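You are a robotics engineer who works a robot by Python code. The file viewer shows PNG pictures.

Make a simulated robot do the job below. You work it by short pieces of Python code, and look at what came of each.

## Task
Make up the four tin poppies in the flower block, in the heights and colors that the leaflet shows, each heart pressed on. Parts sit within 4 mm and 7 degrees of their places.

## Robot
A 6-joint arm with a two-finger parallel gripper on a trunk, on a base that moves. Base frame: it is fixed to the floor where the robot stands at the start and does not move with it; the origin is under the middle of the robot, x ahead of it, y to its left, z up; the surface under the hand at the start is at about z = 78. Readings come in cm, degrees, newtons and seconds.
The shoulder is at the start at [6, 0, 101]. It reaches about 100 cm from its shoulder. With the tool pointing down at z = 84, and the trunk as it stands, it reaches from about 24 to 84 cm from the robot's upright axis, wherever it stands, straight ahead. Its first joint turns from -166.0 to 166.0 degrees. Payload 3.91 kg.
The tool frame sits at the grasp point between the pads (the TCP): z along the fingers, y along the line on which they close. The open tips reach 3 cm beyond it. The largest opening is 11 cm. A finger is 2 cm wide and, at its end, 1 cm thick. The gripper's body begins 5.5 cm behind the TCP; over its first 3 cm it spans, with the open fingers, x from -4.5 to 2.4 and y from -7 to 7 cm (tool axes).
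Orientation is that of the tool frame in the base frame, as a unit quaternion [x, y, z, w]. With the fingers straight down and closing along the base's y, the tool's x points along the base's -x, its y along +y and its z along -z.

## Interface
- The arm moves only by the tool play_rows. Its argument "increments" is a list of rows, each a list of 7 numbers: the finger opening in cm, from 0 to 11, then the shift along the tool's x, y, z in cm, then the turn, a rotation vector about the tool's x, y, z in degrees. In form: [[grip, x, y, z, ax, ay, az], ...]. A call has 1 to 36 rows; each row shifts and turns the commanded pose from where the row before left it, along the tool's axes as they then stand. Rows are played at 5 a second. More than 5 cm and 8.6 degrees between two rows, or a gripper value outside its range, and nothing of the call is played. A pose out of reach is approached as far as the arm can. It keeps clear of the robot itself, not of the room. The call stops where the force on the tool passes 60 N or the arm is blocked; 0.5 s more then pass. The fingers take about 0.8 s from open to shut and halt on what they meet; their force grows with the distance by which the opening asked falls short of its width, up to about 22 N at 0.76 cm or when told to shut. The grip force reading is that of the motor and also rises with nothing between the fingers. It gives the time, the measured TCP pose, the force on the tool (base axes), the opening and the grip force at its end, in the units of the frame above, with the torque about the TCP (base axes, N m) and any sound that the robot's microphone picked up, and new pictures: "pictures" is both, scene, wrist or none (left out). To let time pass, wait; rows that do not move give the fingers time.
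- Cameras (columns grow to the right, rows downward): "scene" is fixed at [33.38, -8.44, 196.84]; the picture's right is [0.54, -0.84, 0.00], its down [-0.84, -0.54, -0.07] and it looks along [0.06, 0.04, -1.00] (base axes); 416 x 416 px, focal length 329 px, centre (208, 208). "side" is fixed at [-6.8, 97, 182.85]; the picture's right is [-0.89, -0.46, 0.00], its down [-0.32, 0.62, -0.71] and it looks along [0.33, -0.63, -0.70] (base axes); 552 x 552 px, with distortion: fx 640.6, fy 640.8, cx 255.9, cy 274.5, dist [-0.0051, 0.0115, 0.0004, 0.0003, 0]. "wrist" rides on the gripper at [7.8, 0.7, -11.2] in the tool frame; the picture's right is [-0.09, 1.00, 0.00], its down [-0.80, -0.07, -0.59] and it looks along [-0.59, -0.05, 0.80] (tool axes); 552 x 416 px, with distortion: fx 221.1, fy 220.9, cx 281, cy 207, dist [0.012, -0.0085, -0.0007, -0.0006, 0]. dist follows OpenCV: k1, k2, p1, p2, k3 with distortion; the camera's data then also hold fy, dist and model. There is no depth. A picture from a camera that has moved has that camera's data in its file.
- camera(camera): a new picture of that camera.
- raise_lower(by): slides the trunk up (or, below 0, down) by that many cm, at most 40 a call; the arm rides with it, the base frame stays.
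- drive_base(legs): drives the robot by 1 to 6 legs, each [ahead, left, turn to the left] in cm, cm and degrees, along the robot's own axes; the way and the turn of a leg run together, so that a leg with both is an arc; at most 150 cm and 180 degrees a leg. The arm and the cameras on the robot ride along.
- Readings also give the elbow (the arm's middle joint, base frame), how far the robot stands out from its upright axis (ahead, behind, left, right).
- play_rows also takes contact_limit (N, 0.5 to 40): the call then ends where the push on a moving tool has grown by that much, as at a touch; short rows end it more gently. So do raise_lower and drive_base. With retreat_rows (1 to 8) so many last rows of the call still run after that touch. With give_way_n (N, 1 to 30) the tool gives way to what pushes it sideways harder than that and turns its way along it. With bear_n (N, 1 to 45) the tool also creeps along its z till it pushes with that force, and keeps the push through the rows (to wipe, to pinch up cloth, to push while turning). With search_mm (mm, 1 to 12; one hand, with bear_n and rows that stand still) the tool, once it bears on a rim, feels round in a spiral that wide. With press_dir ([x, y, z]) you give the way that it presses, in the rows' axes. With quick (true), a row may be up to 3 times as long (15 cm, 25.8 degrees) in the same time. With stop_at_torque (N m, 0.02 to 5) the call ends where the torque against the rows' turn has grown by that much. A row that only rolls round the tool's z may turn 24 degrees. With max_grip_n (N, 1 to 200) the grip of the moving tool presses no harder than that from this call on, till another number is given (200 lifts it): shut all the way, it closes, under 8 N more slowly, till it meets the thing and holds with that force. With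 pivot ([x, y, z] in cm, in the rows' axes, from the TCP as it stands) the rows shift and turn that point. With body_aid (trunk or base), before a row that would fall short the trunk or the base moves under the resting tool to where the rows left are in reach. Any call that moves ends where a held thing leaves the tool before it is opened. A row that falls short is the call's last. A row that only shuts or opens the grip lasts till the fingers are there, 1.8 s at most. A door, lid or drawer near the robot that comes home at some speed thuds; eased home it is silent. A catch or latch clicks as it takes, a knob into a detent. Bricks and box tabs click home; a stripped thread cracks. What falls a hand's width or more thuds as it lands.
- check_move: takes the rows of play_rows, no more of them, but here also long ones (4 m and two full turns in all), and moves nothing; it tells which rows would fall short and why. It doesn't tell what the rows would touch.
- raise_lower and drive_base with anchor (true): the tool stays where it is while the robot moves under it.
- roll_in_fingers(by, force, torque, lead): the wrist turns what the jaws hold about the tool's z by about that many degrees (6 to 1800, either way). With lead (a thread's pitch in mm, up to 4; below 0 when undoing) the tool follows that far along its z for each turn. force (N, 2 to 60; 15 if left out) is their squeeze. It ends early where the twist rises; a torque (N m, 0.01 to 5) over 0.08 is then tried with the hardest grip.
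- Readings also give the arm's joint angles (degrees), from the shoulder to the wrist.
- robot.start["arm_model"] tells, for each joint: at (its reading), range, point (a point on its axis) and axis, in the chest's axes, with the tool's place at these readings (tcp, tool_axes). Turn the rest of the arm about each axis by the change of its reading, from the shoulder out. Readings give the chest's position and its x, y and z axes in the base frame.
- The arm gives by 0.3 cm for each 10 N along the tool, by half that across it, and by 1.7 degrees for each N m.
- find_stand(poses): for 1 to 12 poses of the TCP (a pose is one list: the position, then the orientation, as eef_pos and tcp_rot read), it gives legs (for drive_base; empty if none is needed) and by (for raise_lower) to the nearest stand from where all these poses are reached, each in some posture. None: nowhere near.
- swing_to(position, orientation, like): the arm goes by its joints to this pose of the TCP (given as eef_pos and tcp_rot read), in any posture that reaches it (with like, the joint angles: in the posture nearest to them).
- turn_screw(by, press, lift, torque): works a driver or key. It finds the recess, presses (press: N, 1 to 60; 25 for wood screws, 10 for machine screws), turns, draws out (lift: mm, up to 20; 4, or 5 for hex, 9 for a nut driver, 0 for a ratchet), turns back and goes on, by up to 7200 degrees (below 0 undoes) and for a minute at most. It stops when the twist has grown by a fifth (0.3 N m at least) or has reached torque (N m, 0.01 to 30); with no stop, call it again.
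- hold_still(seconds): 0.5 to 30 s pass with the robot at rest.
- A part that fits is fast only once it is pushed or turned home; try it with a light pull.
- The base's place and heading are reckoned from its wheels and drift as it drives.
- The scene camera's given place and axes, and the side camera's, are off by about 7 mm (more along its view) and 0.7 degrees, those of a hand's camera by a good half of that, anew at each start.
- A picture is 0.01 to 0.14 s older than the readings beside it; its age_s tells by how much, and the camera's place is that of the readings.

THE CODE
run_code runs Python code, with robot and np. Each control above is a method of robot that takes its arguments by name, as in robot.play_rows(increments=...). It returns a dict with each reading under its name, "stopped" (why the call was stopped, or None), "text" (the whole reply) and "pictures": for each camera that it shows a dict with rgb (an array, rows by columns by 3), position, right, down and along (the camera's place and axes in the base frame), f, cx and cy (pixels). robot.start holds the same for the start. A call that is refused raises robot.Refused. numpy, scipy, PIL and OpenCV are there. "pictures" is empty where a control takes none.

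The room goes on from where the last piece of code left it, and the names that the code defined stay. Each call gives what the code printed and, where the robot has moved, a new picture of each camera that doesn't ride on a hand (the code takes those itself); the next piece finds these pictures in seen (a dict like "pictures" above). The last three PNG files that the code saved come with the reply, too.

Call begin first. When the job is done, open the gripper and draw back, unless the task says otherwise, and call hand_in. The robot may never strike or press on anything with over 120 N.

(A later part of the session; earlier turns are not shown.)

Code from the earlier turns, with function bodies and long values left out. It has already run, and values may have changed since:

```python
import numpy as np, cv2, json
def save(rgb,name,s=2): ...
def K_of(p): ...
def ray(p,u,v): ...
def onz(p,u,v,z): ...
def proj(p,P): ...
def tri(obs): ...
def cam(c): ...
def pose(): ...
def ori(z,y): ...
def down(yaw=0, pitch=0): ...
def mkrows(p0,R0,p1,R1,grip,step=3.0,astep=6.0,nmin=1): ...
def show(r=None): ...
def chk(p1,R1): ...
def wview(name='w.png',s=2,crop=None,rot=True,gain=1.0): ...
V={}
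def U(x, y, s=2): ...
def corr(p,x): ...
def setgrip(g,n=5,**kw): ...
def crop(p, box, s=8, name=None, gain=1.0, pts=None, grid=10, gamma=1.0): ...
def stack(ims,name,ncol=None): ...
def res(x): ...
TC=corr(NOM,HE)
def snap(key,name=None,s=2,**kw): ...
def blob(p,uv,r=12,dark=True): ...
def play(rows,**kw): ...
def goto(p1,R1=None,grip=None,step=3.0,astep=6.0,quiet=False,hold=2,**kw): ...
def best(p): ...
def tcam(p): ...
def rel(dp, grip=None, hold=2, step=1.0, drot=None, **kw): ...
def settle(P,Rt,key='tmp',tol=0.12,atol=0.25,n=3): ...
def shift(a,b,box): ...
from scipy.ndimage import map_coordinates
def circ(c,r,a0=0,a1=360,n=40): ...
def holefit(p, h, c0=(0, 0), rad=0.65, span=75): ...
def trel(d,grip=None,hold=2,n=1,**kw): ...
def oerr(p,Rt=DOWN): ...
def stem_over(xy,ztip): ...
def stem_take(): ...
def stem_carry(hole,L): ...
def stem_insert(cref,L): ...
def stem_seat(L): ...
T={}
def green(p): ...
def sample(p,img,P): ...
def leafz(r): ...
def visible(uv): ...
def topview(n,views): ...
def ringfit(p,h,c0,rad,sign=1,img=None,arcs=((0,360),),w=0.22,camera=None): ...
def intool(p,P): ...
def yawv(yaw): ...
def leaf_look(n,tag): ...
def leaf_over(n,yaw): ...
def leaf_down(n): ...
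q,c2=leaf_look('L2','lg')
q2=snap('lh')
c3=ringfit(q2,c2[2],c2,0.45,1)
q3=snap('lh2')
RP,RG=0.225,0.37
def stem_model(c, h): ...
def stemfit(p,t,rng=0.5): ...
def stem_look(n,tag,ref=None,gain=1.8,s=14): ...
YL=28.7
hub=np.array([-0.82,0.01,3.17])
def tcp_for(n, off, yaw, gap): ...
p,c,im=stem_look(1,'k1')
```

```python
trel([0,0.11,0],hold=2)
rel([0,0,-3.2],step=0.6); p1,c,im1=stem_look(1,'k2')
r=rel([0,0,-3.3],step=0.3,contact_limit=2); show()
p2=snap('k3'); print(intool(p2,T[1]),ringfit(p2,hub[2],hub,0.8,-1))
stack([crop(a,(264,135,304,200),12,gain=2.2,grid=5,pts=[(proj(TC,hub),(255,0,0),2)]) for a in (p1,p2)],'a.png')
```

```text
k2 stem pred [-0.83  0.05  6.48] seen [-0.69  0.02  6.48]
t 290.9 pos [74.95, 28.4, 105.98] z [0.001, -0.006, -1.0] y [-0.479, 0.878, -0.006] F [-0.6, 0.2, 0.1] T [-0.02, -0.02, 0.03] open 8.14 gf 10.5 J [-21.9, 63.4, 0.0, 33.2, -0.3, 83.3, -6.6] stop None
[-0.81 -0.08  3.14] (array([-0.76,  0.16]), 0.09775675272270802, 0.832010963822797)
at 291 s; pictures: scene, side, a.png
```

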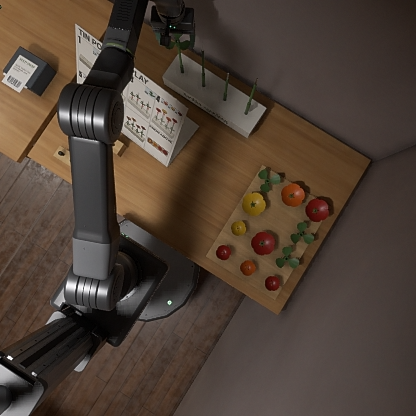

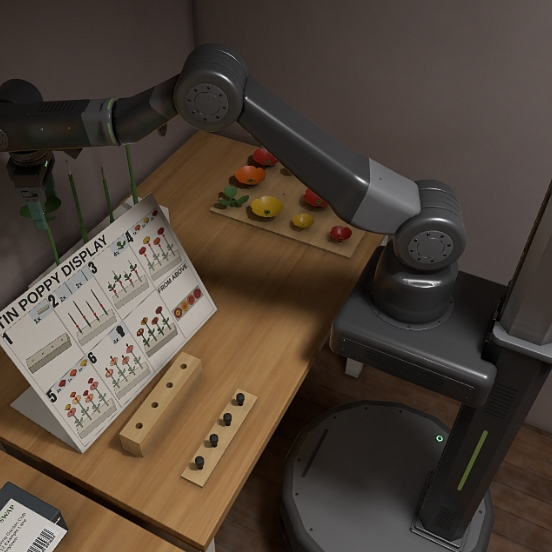

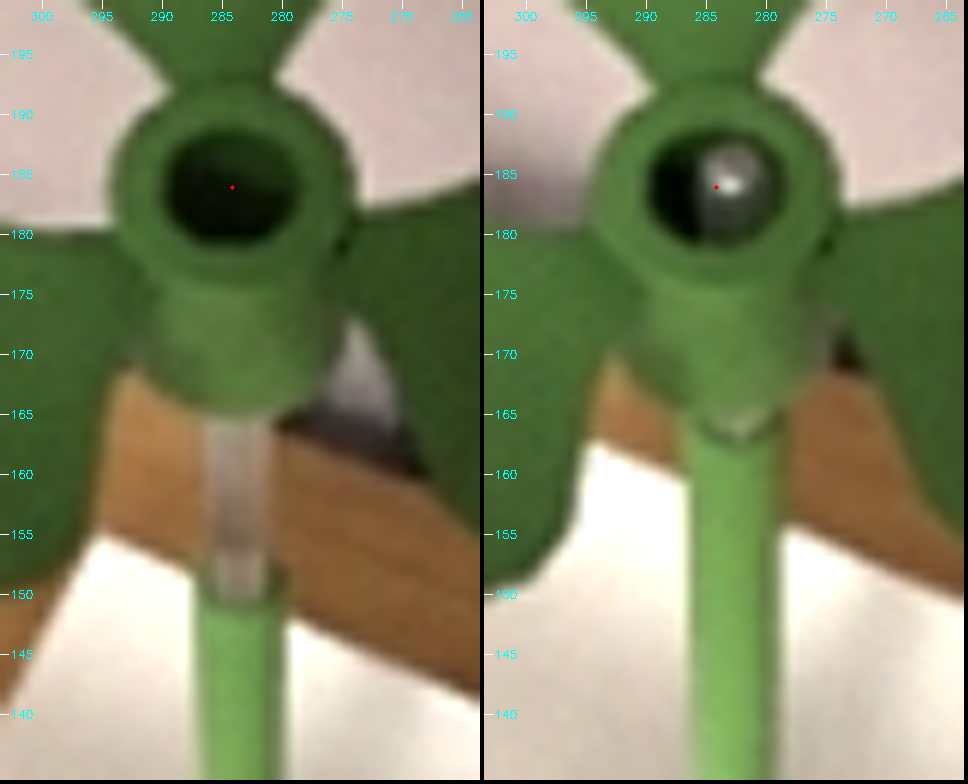

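```python
trel([-0.02,-0.10,0],hold=2)
p1=snap('k4')
r=rel([0,0,-2.2],step=0.2,contact_limit=2); show()
p2=snap('k5')
stack([crop(a,(254,135,314,215),10,gain=2.2,grid=5,pts=[(proj(TC,hub),(255,0,0),2)]) for a in (p1,p2)],'a.png')
```

```text
t 294.6 pos [75.1, 28.09, 103.73] z [-0.0, -0.006, -1.0] y [-0.477, 0.879, -0.005] F [0.1, -0.4, -0.2] T [0.0, 0.02, -0.03] open 8.14 gf 10.4 J [-21.7, 64.6, 0.0, 34.5, -0.3, 80.8, -6.8] stop None
at 295 s; pictures: scene, side, a.png
```

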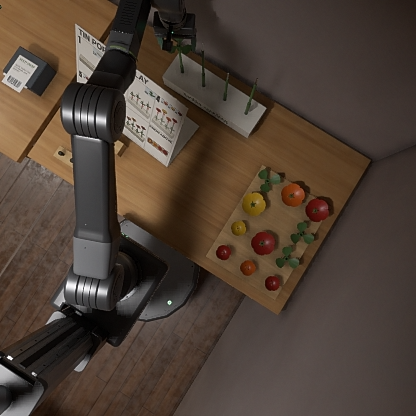

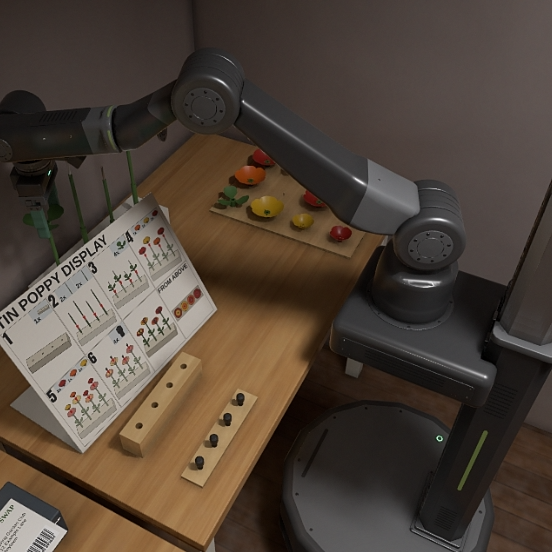

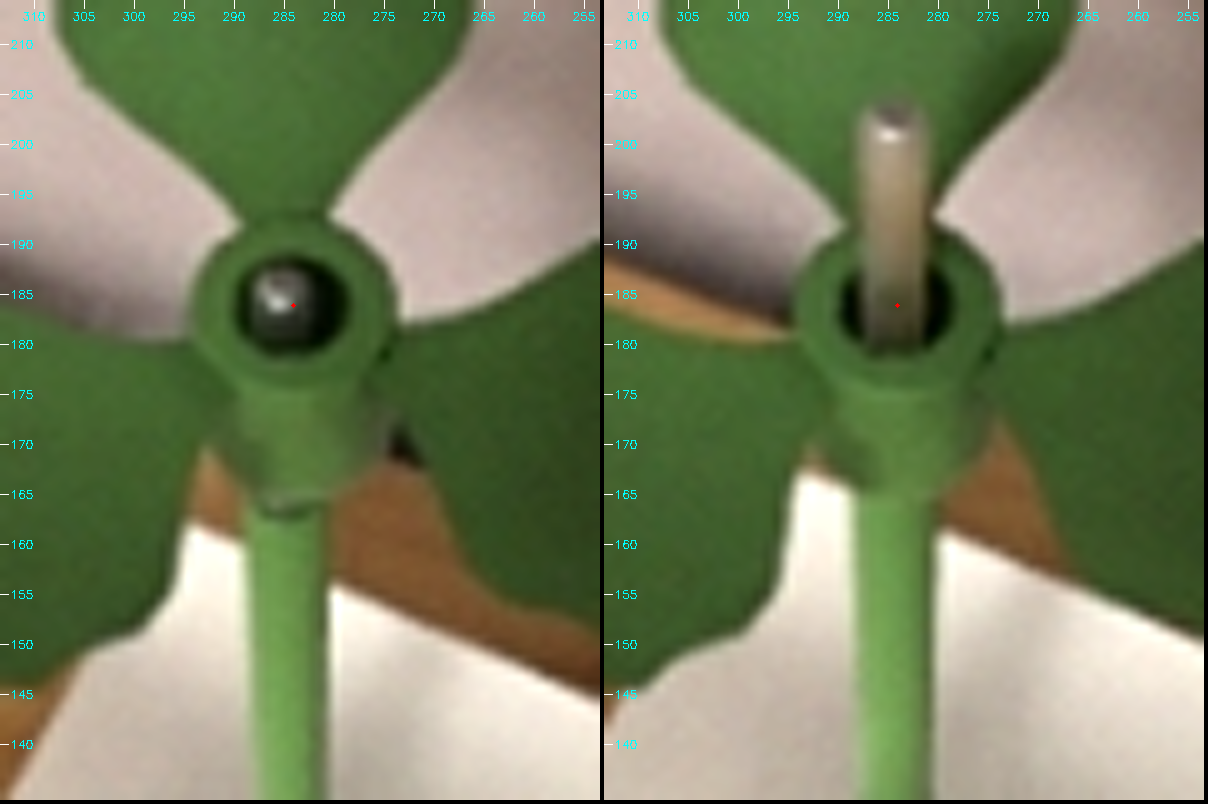

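```python
def leaf_finish(n):
    z=best(snap('tmp'))[0][2]
    r=rel([0,0,T[n][2]-4.95-z],step=0.4,contact_limit=2.5); show()
    p1=snap('k6')
    if r['stopped']: 
        crop(p1,(195,90,375,235),5,'a.png',gain=1.6); return
    r=setgrip(9.0,7); print([l for l in r['text'].splitlines() if 'sound' in l.lower() or 'hear' in l.lower()],[k for k in r if k not in robot.start]); show()
    p2=snap('k7')
    stack([crop(a,(195,90,375,235),4,gain=1.6) for a in (p1,p2)],'a.png')
leaf_finish(1)
```

```text
t 298.3 pos [75.2, 28.28, 97.91] z [-0.0, -0.006, -1.0] y [-0.477, 0.879, -0.005] F [0.5, 0.1, -0.1] T [-0.02, -0.01, 0.01] open 8.14 gf 10.6 J [-21.6, 68.1, 0.0, 36.9, -0.3, 75.0, -6.8] stop None
[] ['mean force', "joints allow a turn about the tool's z of"]
t 300.2 pos [75.15, 28.29, 97.9] z [-0.0, -0.006, -1.0] y [-0.479, 0.878, -0.005] F [0.1, 0.9, 0.4] T [-0.03, -0.01, -0.04] open 9.01 gf 0.1 J [-21.7, 68.1, 0.0, 36.9, -0.4, 75.0, -6.7] stop None
at 300 s; pictures: scene, side, a.png
```

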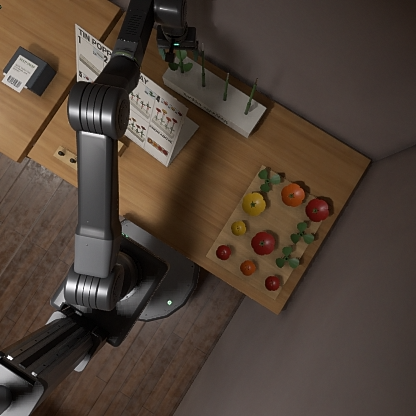

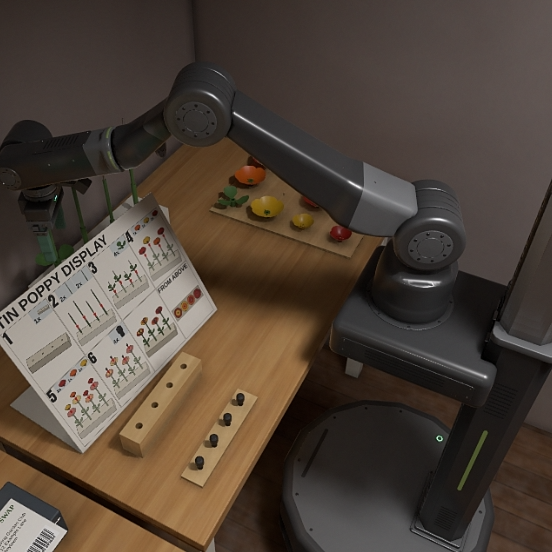

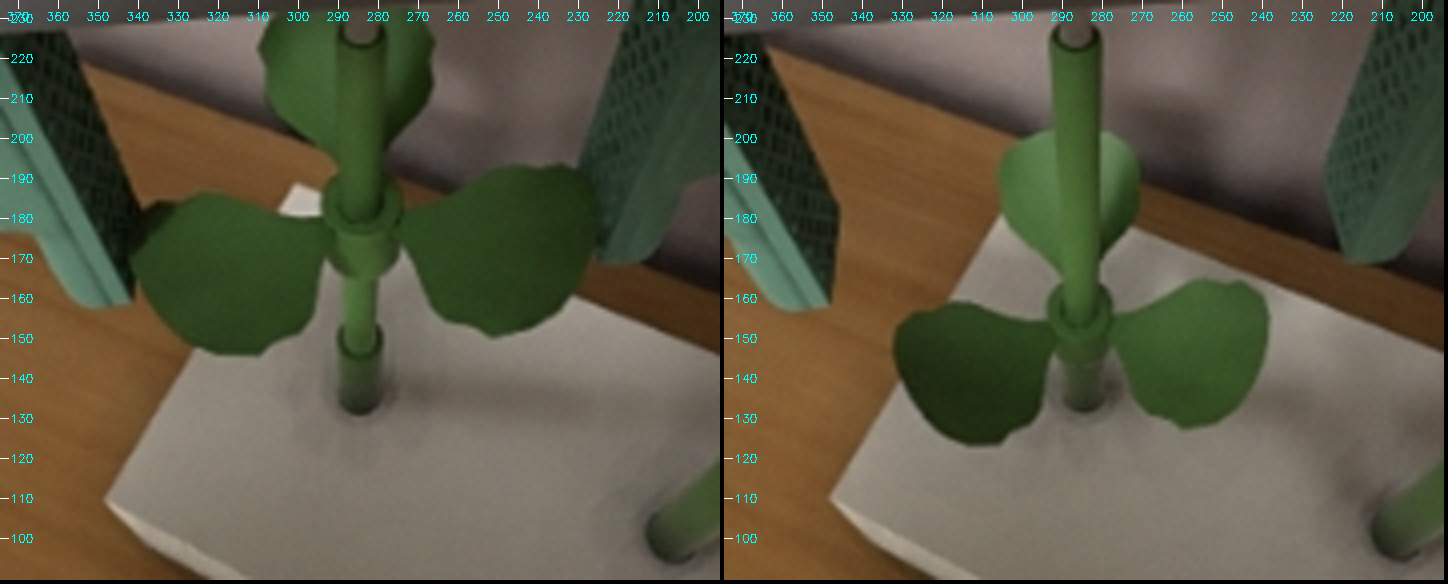

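```python
def sounds(r):
    ex=[k for k in r if k not in robot.start and k not in ('mean force',"joints allow a turn about the tool's z of")]
    if ex: print('EXTRA',{k:r[k] for k in ex})
_play=play
def play(rows,**kw):
    r=_play(rows,**kw); sounds(r); return r
def leave(n,yaw):
    p0,_=pose()
    zc=114.5 if n!=1 else 112
    zc=max(zc,T[n][2]+5)
    goto([p0[0],p0[1],zc],down(yaw),quiet=True,step=2)
    goto([64,p0[1],115],down(yaw),quiet=True)
    goto([58,-8,115],down(yaw),quiet=True)
def leaf_grab(n):
    p,c=leaf_down(n)
    r=setgrip(0,8,max_grip_n=7); r=setgrip(0,4,max_grip_n=12); show()
    q,c2=leaf_look(n,'lg')
    assert 7.9<r['opening']<8.35
    r=rel([0,0,3],step=0.4,contact_limit=4); assert not r['stopped']
    r=rel([0,0,7],step=1.5); show()
    q3=snap('lh2'); c3=ringfit(q3,c2[2],c2,0.45,1); print(c3)
    stack([crop(a,(195,115,375,235),4,gain=1.6) for a in (p,q3)],'b.png')
    return np.array([*c3[0],c2[2]])
leave(1,YL)
goto([58,-16,100],down(-50),quiet=True)
leaf_over('L1',-50.3)
hub=leaf_grab('L1')
```

```text
t 313.1 pos [58.88, -17.16, 85.97] z [0.004, -0.006, -1.0] y [0.771, 0.637, -0.001] F [0.5, -0.3, 0.0] T [-0.01, 0.0, -0.02] open 8.92 gf 0.0 J [18.7, 63.3, 0.0, 72.2, -0.2, 44.1, 31.8] stop None
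lo pred [-0.71  0.    5.48] seen [-0.75  0.08] 0.019 0.438
lo2 pred [-0.77 -0.11  5.55] seen [-0.83 -0.  ] 0.023 0.439
[-0.27 -0.14 -0.11]
t 315.9 pos [58.95, -17.0, 83.6] z [0.004, -0.006, -1.0] y [0.771, 0.637, -0.001] F [-0.1, -0.4, 0.2] T [-0.01, 0.0, 0.02] open 8.92 gf 0.1 J [18.7, 66.0, 0.0, 71.6, -0.2, 42.1, 31.9] stop None
ld pred [-0.72 -0.12  3.05] seen [-0.85 -0.03] 0.025 0.439
t 319.4 pos [58.97, -17.0, 83.54] z [-0.001, 0.003, -1.0] y [0.771, 0.637, 0.001] F [-0.5, -0.5, 0.2] T [0.01, 0.03, 0.0] open 8.12 gf 10.1 J [18.7, 66.1, 0.0, 71.2, 0.0, 42.6, 31.8] stop None
lg pred [-0.77 -0.14  3.03] seen [-0.84  0.  ] 0.027 0.428
t 323.1 pos [58.91, -16.95, 93.43] z [-0.004, 0.002, -1.0] y [0.771, 0.637, -0.002] F [0.6, 1.1, -0.2] T [0.02, 0.0, 0.02] open 8.12 gf 10.2 J [18.6, 55.9, 0.0, 72.4, 0.0, 51.7, 31.8] stop None
(array([-0.84,  0.01]), 0.02518654187294202, 0.43822595915632107)
at 323 s; pictures: scene, side, a.png, b.png
```

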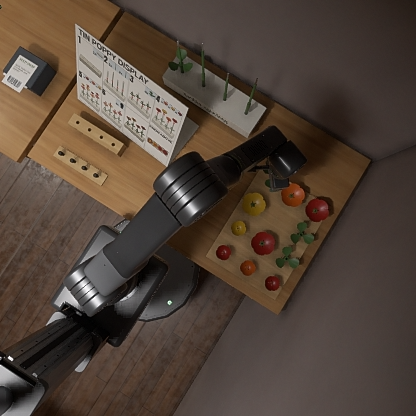

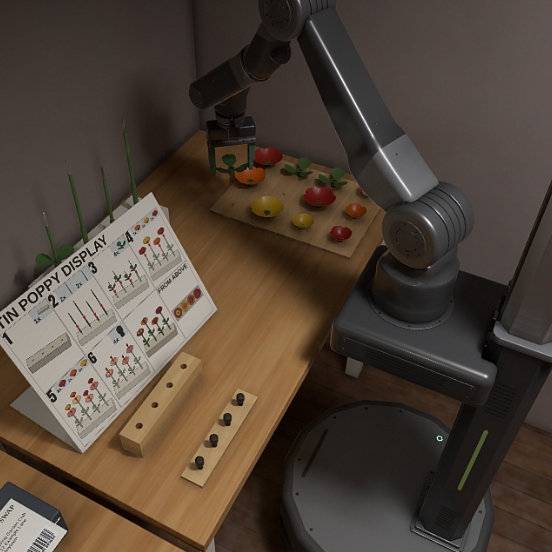

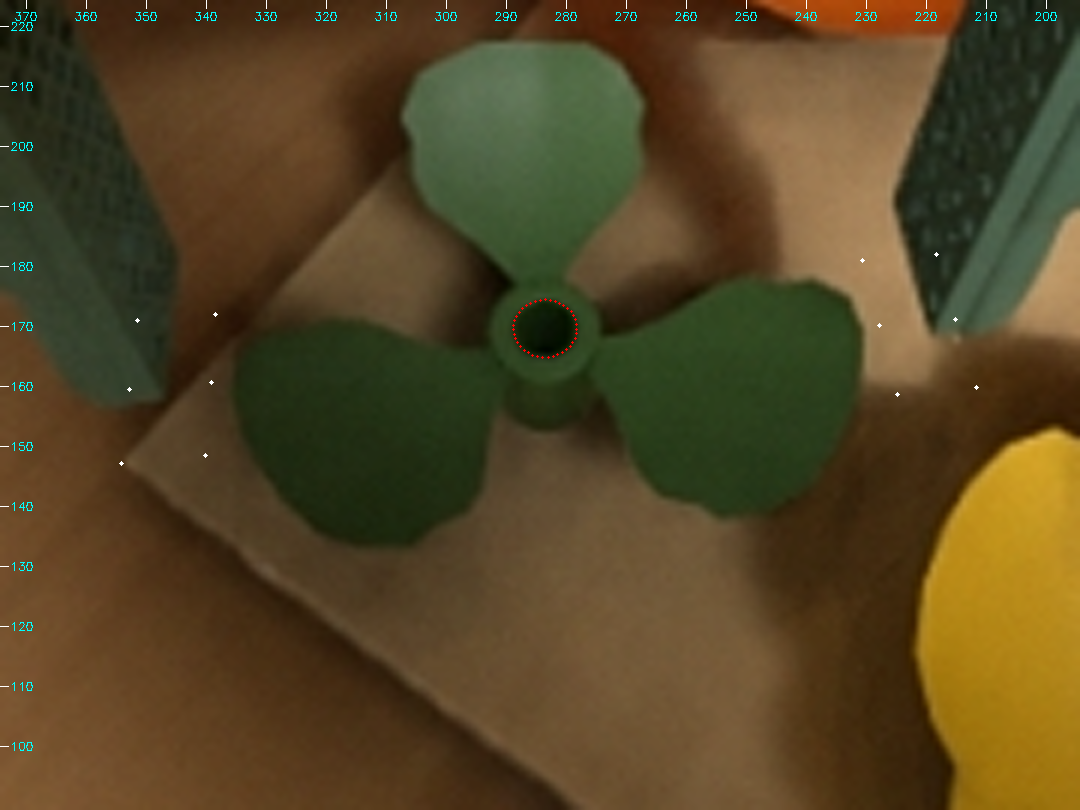

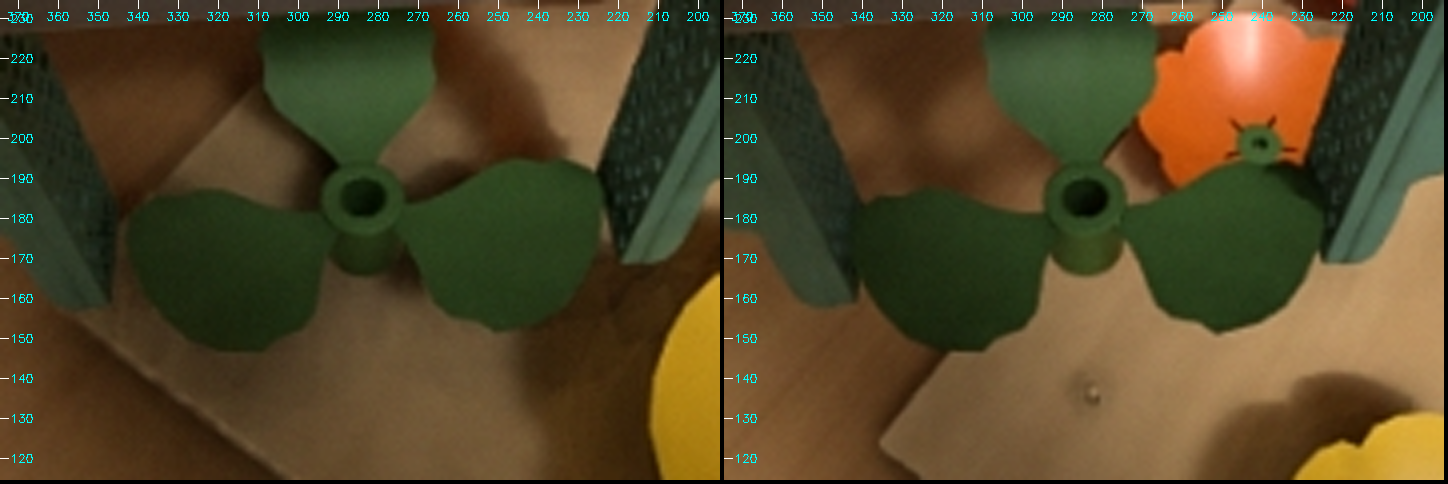

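```python
def depth_at(u,v,x):
    o,r=ray(TC,u,v); return (o+r*(x-o[0])/r[0])[2]
print('shoulder below tip',depth_at(283.5,148.5,-0.83+RG)-6.48,depth_at(282.5,162.2,-0.84+RG)-3.14,depth_at(284,137.5,-0.85+RG)-9.54)
SH=3.45
def stem_model(c,h):
    cp=TC['position']; d=np.array([c[0]-cp[0],c[1]-cp[1]]); d/=np.linalg.norm(d); s_=np.array([-d[1],d[0]])
    pts=[];nrm=[];wt=[]
    def add(xy,z,n,w): pts.append([c[0]+xy[0],c[1]+xy[1],z]); nrm.append(n); wt.append(w)
    for sg in (1,-1):
        for z in np.linspace(h+0.4,h+2.8,7): add(sg*0.245*s_,z,[*(sg*s_),0],1)
        for z in np.linspace(h+3.7,h+6,7): add(sg*0.39*s_,z,[*(sg*s_),0],1)
    for a in np.radians(np.linspace(-60,60,7)):
        n=np.cos(a)*d+np.sin(a)*s_; add(0.22*n,h,[*n,0],1.5)
        n=-np.cos(a)*d+np.sin(a)*s_; add(0.38*n,h+SH,[*n,0],1.5)
    return np.array(pts),np.array(nrm),np.array(wt,float)
def carry(n,off,yaw,gap):
    P=tcp_for(n,off,yaw,gap); zc=max(P[2],113)
    p0,R0=pose()
    goto([min(p0[0],58),max(p0[1],-25),106],None,quiet=True,step=2.5)
    goto([58,-10,zc],down(yaw),quiet=True,step=2.5)
    goto([64,max(P[1]-8,-5),zc],down(yaw),quiet=True,step=2.5)
    goto([65,P[1],zc],down(yaw),quiet=True,step=2.5)
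    goto(P,down(yaw),step=2)
carry(2,hub,YL,5.5)
p,c,im=stem_look(2,'k1'); print(ringfit(p,hub[2],hub,0.45,1),oerr(p,down(YL)))
stack([im,crop(p,(215,90,355,235),5,gain=1.6)],'a.png')
```

```text
shoulder below tip 2.8740785736966057 3.1499501231845515 2.996463633151434
t 334.1 pos [74.82, 19.36, 118.58] z [-0.002, 0.001, -1.0] y [-0.48, 0.877, 0.002] F [-0.5, -0.8, 0.0] T [0.01, 0.0, -0.01] open 8.12 gf 10.6 J [-14.8, 56.1, 0.0, 27.5, 0.1, 96.2, -13.8] stop None
k1 stem pred [-0.81 -0.08  8.62] seen [-0.56 -0.05  8.62]
(array([-0.85,  0.02]), 0.030761615723765044, 0.4438538524111877) [0.09 0.02 0.04]
at 334 s; pictures: scene, side, a.png
```

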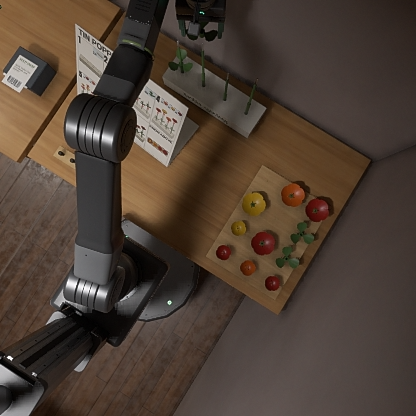

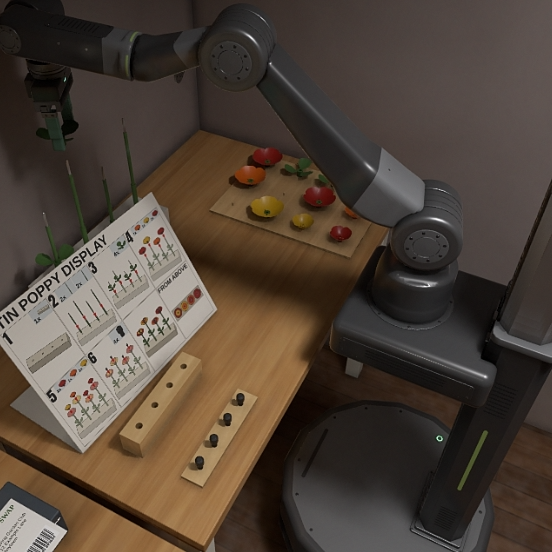

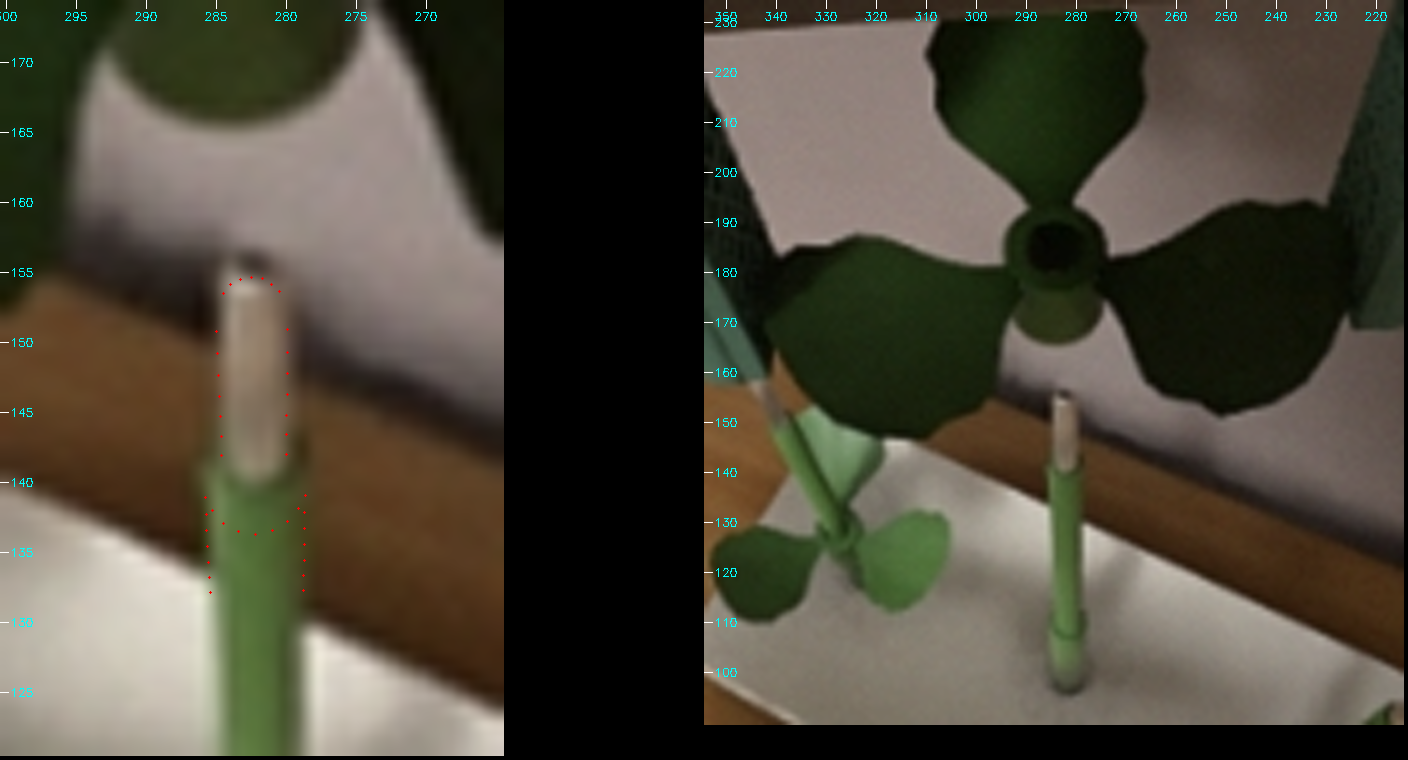

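```python
SH=3.05
def stem_model(c,h):
    cp=TC['position']; d=np.array([c[0]-cp[0],c[1]-cp[1]]); d/=np.linalg.norm(d); s_=np.array([-d[1],d[0]])
    pts=[];nrm=[];wt=[]
    def add(xy,z,n,w): pts.append([c[0]+xy[0],c[1]+xy[1],z]); nrm.append(n); wt.append(w)
    for sg in (1,-1):
        for z in np.linspace(h+0.4,h+2.6,6): add(sg*0.245*s_,z,[*(sg*s_),0],0)
        for z in np.linspace(h+3.4,h+6,7): add(sg*0.39*s_,z,[*(sg*s_),0],-1)
    for a in np.radians(np.linspace(-60,60,7)):
        n=np.cos(a)*d+np.sin(a)*s_; add(0.22*n,h,[*n,0],0)
        n=-np.cos(a)*d+np.sin(a)*s_; add(0.25*n,h+SH,[*n,0],2)
    return np.array(pts),np.array(nrm),np.array(wt,float)
def gness(p):
    a=p['rgb'].astype(np.float32)+6
    return cv2.GaussianBlur((a[...,1]-a[...,0])/(a[...,1]+a[...,0]),(0,0),0.5)
def stemfit(p,t,rng=0.5):
    im=gness(p)
    P,N,w=stem_model(t,t[2]); c=np.array(t[:2],float)
    for rg,st in ((rng,0.05),(0.06,0.01)):
        o=np.arange(-rg,rg+1e-6,st); O=np.array([[a,b,0] for a in o for b in o])+[*(c-t[:2]),0]
        Q=P[None]+O[:,None]
        ua=proj(TC,(Q+0.1*N).reshape(-1,3));ub=proj(TC,(Q-0.1*N).reshape(-1,3))
        df=map_coordinates(im,[ua[:,1],ua[:,0]],order=3)-map_coordinates(im,[ub[:,1],ub[:,0]],order=3)
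        sc=(df.reshape(len(O),-1)*w).sum(1); c=t[:2]+O[np.argmax(sc),:2]
    return np.array([*c,t[2]])
ims=[]
for k,n in [('i8',1),('st2',2),('st3',3),('st4',4),('k2',1),('k1',2)]:
    q=V[k]; t=intool(q,T[n]); c=stemfit(q,t); print(k,t,c,c-t)
    uv=proj(TC,c); ims.append(crop(q,(uv[0]-10,uv[1]-32,uv[0]+10,uv[1]+10),12,gain=1.8,pts=[(proj(TC,stem_model(c,c[2])[0]),(255,0,0),1)],grid=5))
stack(ims,'a.png')
```

```text
i8 [-0.18 -0.01  4.82] [-0.15 -0.02  4.82] [ 0.03 -0.01  0.  ]
st2 [0.02 0.03 5.26] [ 0.06 -0.03  5.26] [ 0.04 -0.06  0.  ]
st3 [-0.   -0.04  4.92] [ 0.09 -0.07  4.92] [ 0.09 -0.03  0.  ]
st4 [0.11 0.09 5.2 ] [0.18 0.04 5.2 ] [ 0.07 -0.05  0.  ]
k2 [-0.83  0.05  6.48] [-0.84  0.04  6.48] [-0.01 -0.01  0.  ]
k1 [-0.81 -0.08  8.62] [-0.66 -0.05  8.62] [0.15 0.03 0.  ]
at 334 s; pictures: a.png
```

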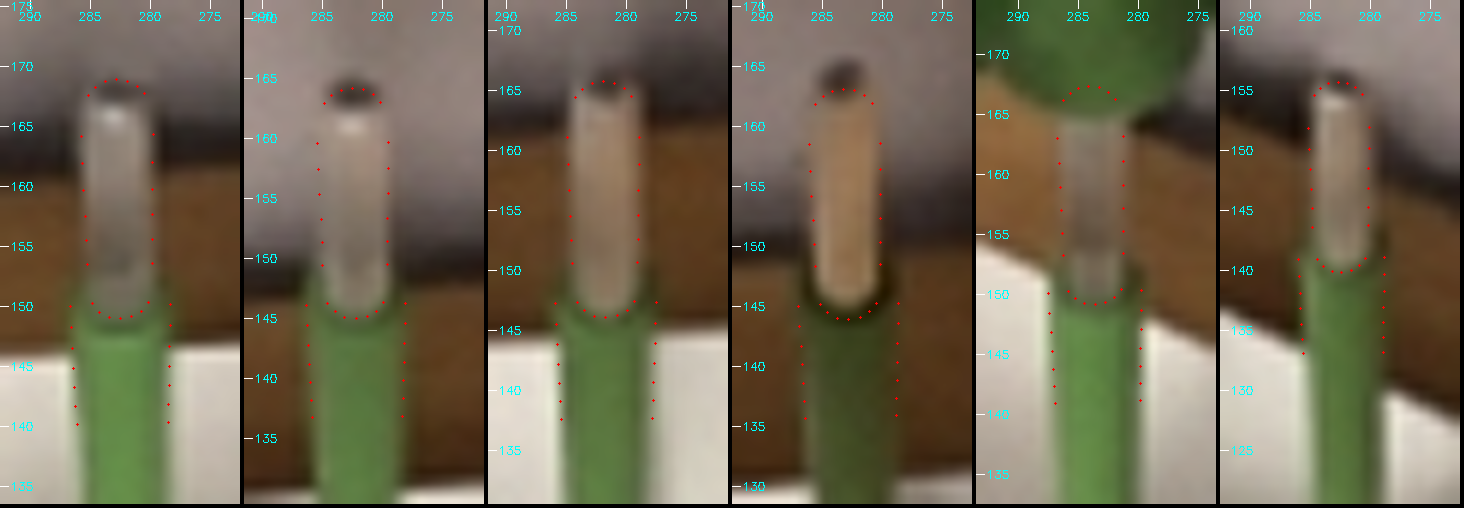

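```python
SH=3.18
def leaf_thread(n):
    p,c,im=stem_look(n,'k1')
    trel([c[0]-hub[0],c[1]-hub[1],0],hold=2)
    rel([0,0,-(c[2]-hub[2]-3.0)],step=0.6); p1,c,im1=stem_look(n,'k2')
    d=c[:2]-hub[:2]; assert np.linalg.norm(d)<0.3
    if np.linalg.norm(d)>0.05: trel([d[0],d[1],0],hold=2)
    r=rel([0,0,-(c[2]-hub[2])],step=0.3,contact_limit=2); show()
    p2=snap('k3'); t=intool(p2,T[n]); print(t,stemfit(p2,t,0.25),hub)
    stack([im1]+[crop(a,(264,140,304,203),12,gain=2.2,grid=5,pts=[(proj(TC,hub),(255,0,0),2)]) for a in (p2,)],'a.png')
leaf_thread(2)
```

```text
k1 stem pred [-0.81 -0.08  8.62] seen [-0.71 -0.05  8.62]
k2 stem pred [-0.99  0.05  6.  ] seen [-0.84  0.03  6.  ]
t 338.9 pos [74.81, 19.19, 112.99] z [-0.002, 0.001, -1.0] y [-0.48, 0.877, 0.002] F [0.7, 0.1, -0.7] T [0.0, 0.0, 0.02] open 8.12 gf 10.2 J [-14.7, 56.9, 0.0, 34.8, 0.1, 88.1, -14.0] stop None
[-0.93  0.06  2.99] [-0.84  0.08  2.99] [-0.84  0.01  3.03]
at 339 s; pictures: scene, side, a.png
```

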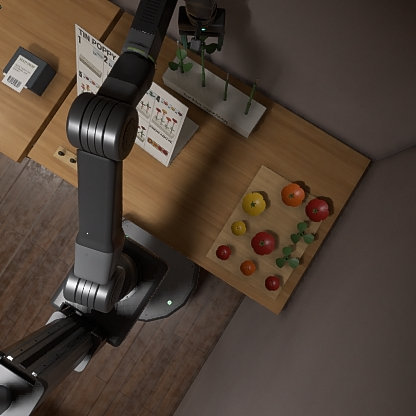

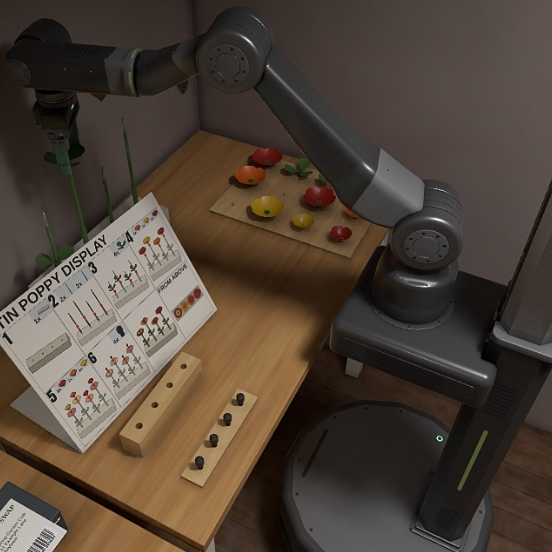

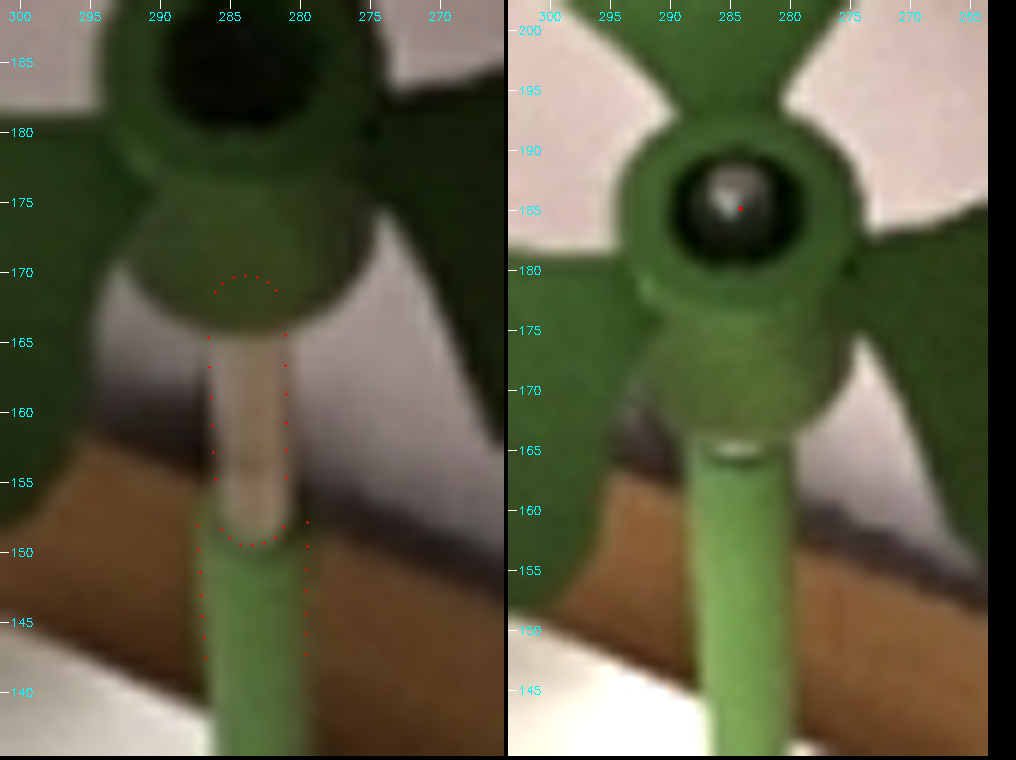

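```python
def leaf_pass(n):
    r=rel([0,0,-2.2],step=0.2,contact_limit=2); show()
    p2=snap('k5')
    d=shift(V['k3'],p2,(235,158,272,188)); d2=shift(V['k3'],p2,(300,150,335,180)); print('blade shift px',d,d2)
    return (not r['stopped']) and max(np.abs(d).max(),np.abs(d2).max())<1.2
ok=leaf_pass(2); print(ok)
if ok: leaf_finish(2)
else: crop(V['k5'],(195,90,375,235),5,'a.png',gain=1.6)
```

```text
t 341.9 pos [74.76, 19.25, 110.8] z [-0.002, 0.001, -1.0] y [-0.48, 0.877, 0.002] F [0.4, -1.6, -0.6] T [0.03, 0.02, -0.03] open 8.12 gf 10.2 J [-14.7, 57.7, 0.0, 36.7, 0.1, 85.4, -13.9] stop None
blade shift px [ 0.25 -0.04] [0.06 0.41]
True
t 345.5 pos [74.83, 19.14, 104.81] z [-0.002, 0.001, -1.0] y [-0.48, 0.877, 0.002] F [-0.7, 0.2, -0.5] T [-0.01, -0.01, 0.0] open 8.12 gf 10.2 J [-14.7, 60.4, 0.0, 41.1, 0.1, 78.4, -14.0] stop None
[] ['mean force', "joints allow a turn about the tool's z of"]
t 347.5 pos [74.86, 19.15, 104.82] z [-0.002, 0.001, -1.0] y [-0.48, 0.877, 0.002] F [0.3, -0.1, -0.5] T [-0.01, 0.0, 0.0] open 9.03 gf 0.1 J [-14.7, 60.5, 0.0, 40.9, 0.0, 78.5, -14.0] stop None
at 348 s; pictures: scene, side, a.png
```

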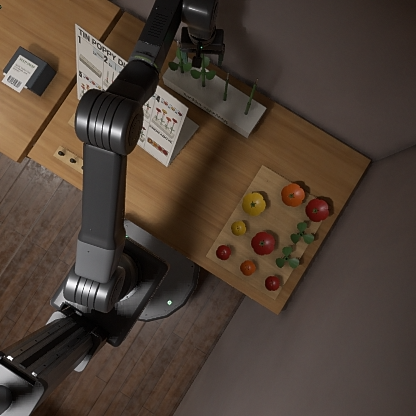

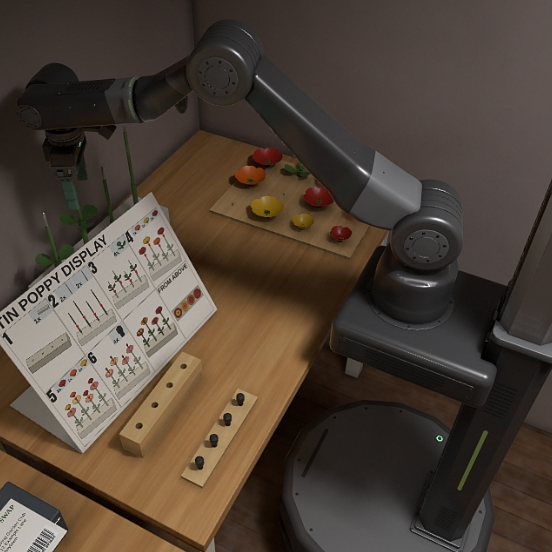

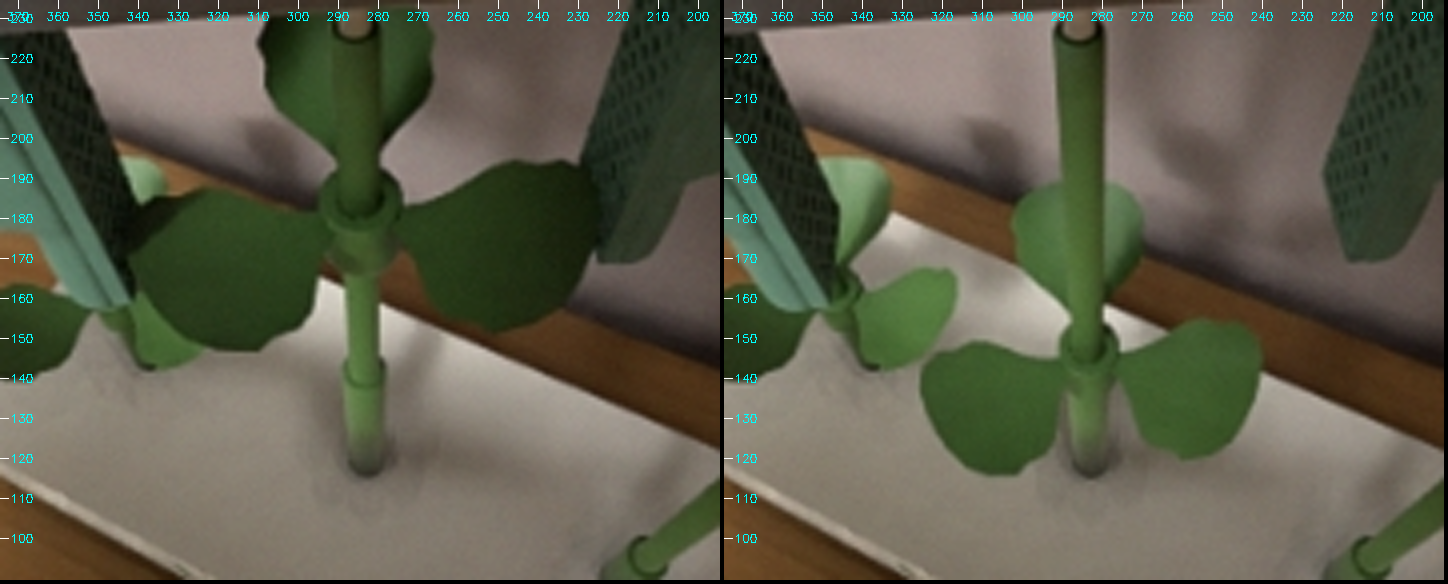

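```python
leave(2,YL)
goto([48,-24,102],down(-90),quiet=True)
goto([49.5,-33,94],down(-90))
leaf_over('L3',-90)
```

```text
t 359.8 pos [49.47, -32.78, 94.04] z [0.006, 0.003, -1.0] y [1.0, 0.004, 0.006] F [-0.3, 0.9, 0.1] T [0.01, 0.02, -0.02] open 9.03 gf 0.0 J [36.8, 56.3, 0.0, 70.0, 0.4, 53.5, 52.8] stop None
t 362.0 pos [49.31, -36.97, 86.17] z [-0.001, 0.001, -1.0] y [1.0, -0.003, -0.001] F [0.5, -0.1, 0.6] T [-0.02, -0.01, -0.01] open 8.91 gf 0.0 J [39.8, 66.5, 0.0, 63.5, -0.1, 50.0, 50.3] stop None
lo pred [-0.71  0.11  5.62] seen [-0.54  0.26] 0.02 0.433
lo2 pred [-1.01 -0.19  5.44] seen [-0.67 -0.08] 0.025 0.431
[ 0.06  0.15 -0.11]
at 363 s; pictures: scene, side, a.png
```

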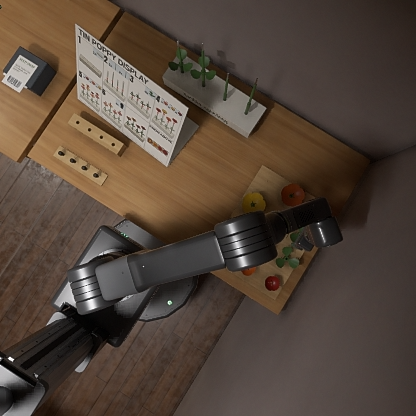

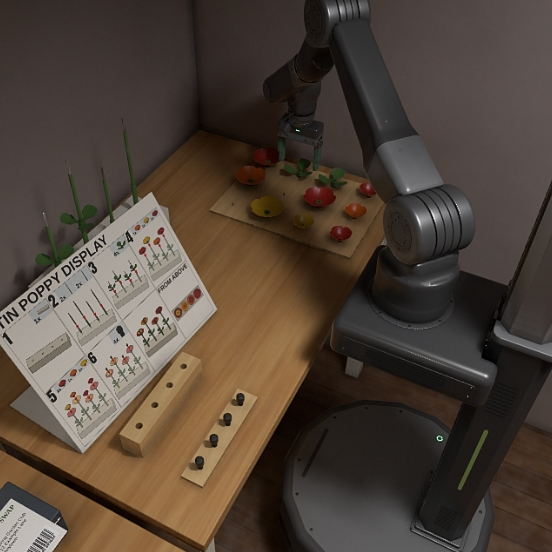

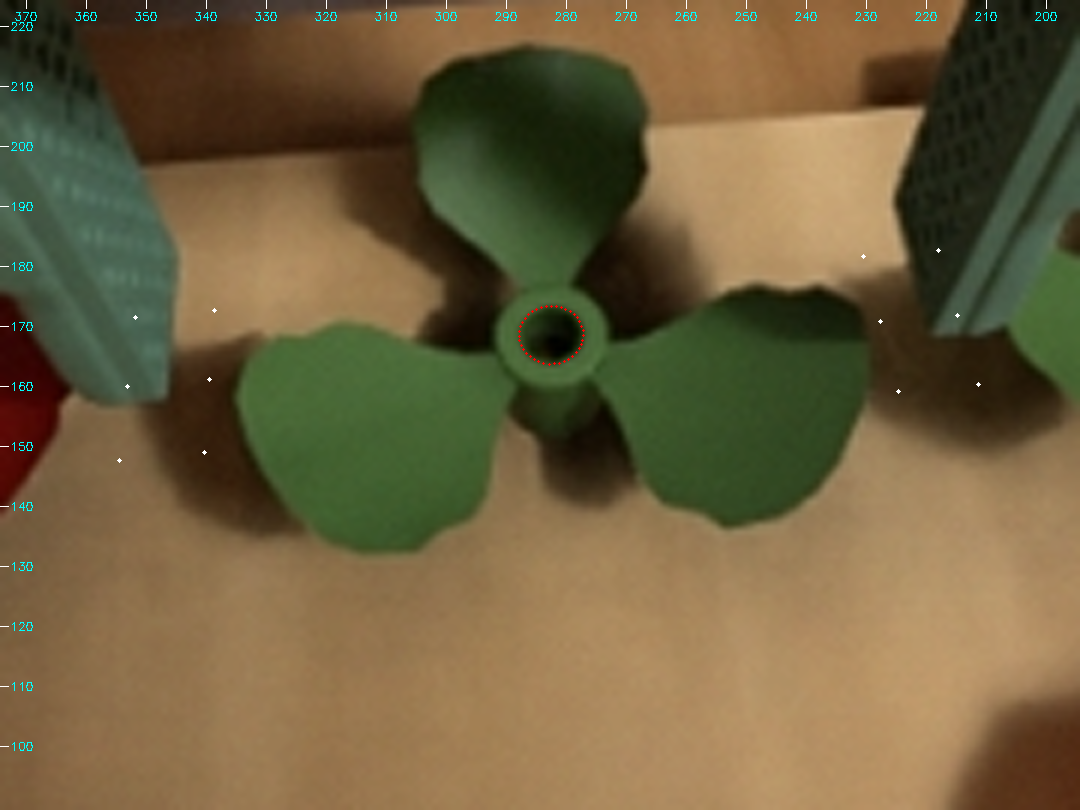

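```python
trel([0.12,-0.06,0]); leaf_look('L3','lo2')
hub=leaf_grab('L3')
carry(3,hub,YL,5.5)
leaf_thread(3)
```

```text
lo2 pred [-1.17 -0.14  5.6 ] seen [-0.93 -0.01] 0.022 0.439
t 365.6 pos [49.51, -36.69, 83.5] z [-0.001, 0.001, -1.0] y [1.0, -0.003, -0.001] F [-0.5, 0.5, -0.5] T [0.02, -0.01, 0.02] open 8.91 gf 0.1 J [39.5, 69.1, 0.0, 63.0, -0.1, 47.9, 50.7] stop None
ld pred [-0.96 -0.05  3.02] seen [-0.8   0.01] 0.024 0.428
t 369.1 pos [49.55, -36.65, 83.49] z [-0.004, 0.001, -1.0] y [1.0, -0.003, -0.004] F [-0.4, -0.9, 0.4] T [0.0, -0.01, 0.0] open 8.12 gf 10.6 J [39.4, 69.1, 0.0, 63.1, -0.2, 47.8, 50.9] stop None
lg pred [-1.02 -0.05  3.01] seen [-0.93 -0.  ] 0.026 0.428
t 372.9 pos [49.55, -36.69, 93.49] z [-0.004, 0.001, -1.0] y [1.0, -0.003, -0.004] F [1.6, -0.9, -0.2] T [-0.04, -0.04, 0.01] open 8.12 gf 10.1 J [39.4, 59.4, 0.0, 64.3, -0.2, 56.4, 50.8] stop None
(array([-0.93,  0.  ]), 0.026620203699263278, 0.42838424248299667)
t 384.0 pos [74.44, 10.27, 111.24] z [0.002, -0.001, -1.0] y [-0.477, 0.879, -0.002] F [0.9, 0.2, 0.6] T [0.02, 0.02, 0.01] open 8.12 gf 10.6 J [-7.5, 55.3, 0.0, 40.5, -0.2, 83.9, -20.9] stop None
k1 stem pred [-0.97 -0.01  8.42] seen [-0.9  -0.02  8.42]
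k2 stem pred [-1.11  0.04  5.95] seen [-0.97  0.06  5.95]
t 390.2 pos [74.36, 10.24, 105.93] z [0.002, -0.001, -1.0] y [-0.477, 0.879, -0.002] F [-0.2, -0.9, -0.1] T [-0.02, -0.04, -0.02] open 8.12 gf 10.6 J [-7.5, 57.9, 0.0, 44.4, -0.2, 77.5, -20.9] stop None
[-1.02 -0.07  3.05] [-0.89  0.03  3.05] [-0.93  0.    3.01]
at 390 s; pictures: scene, side, b.png, a.png
```

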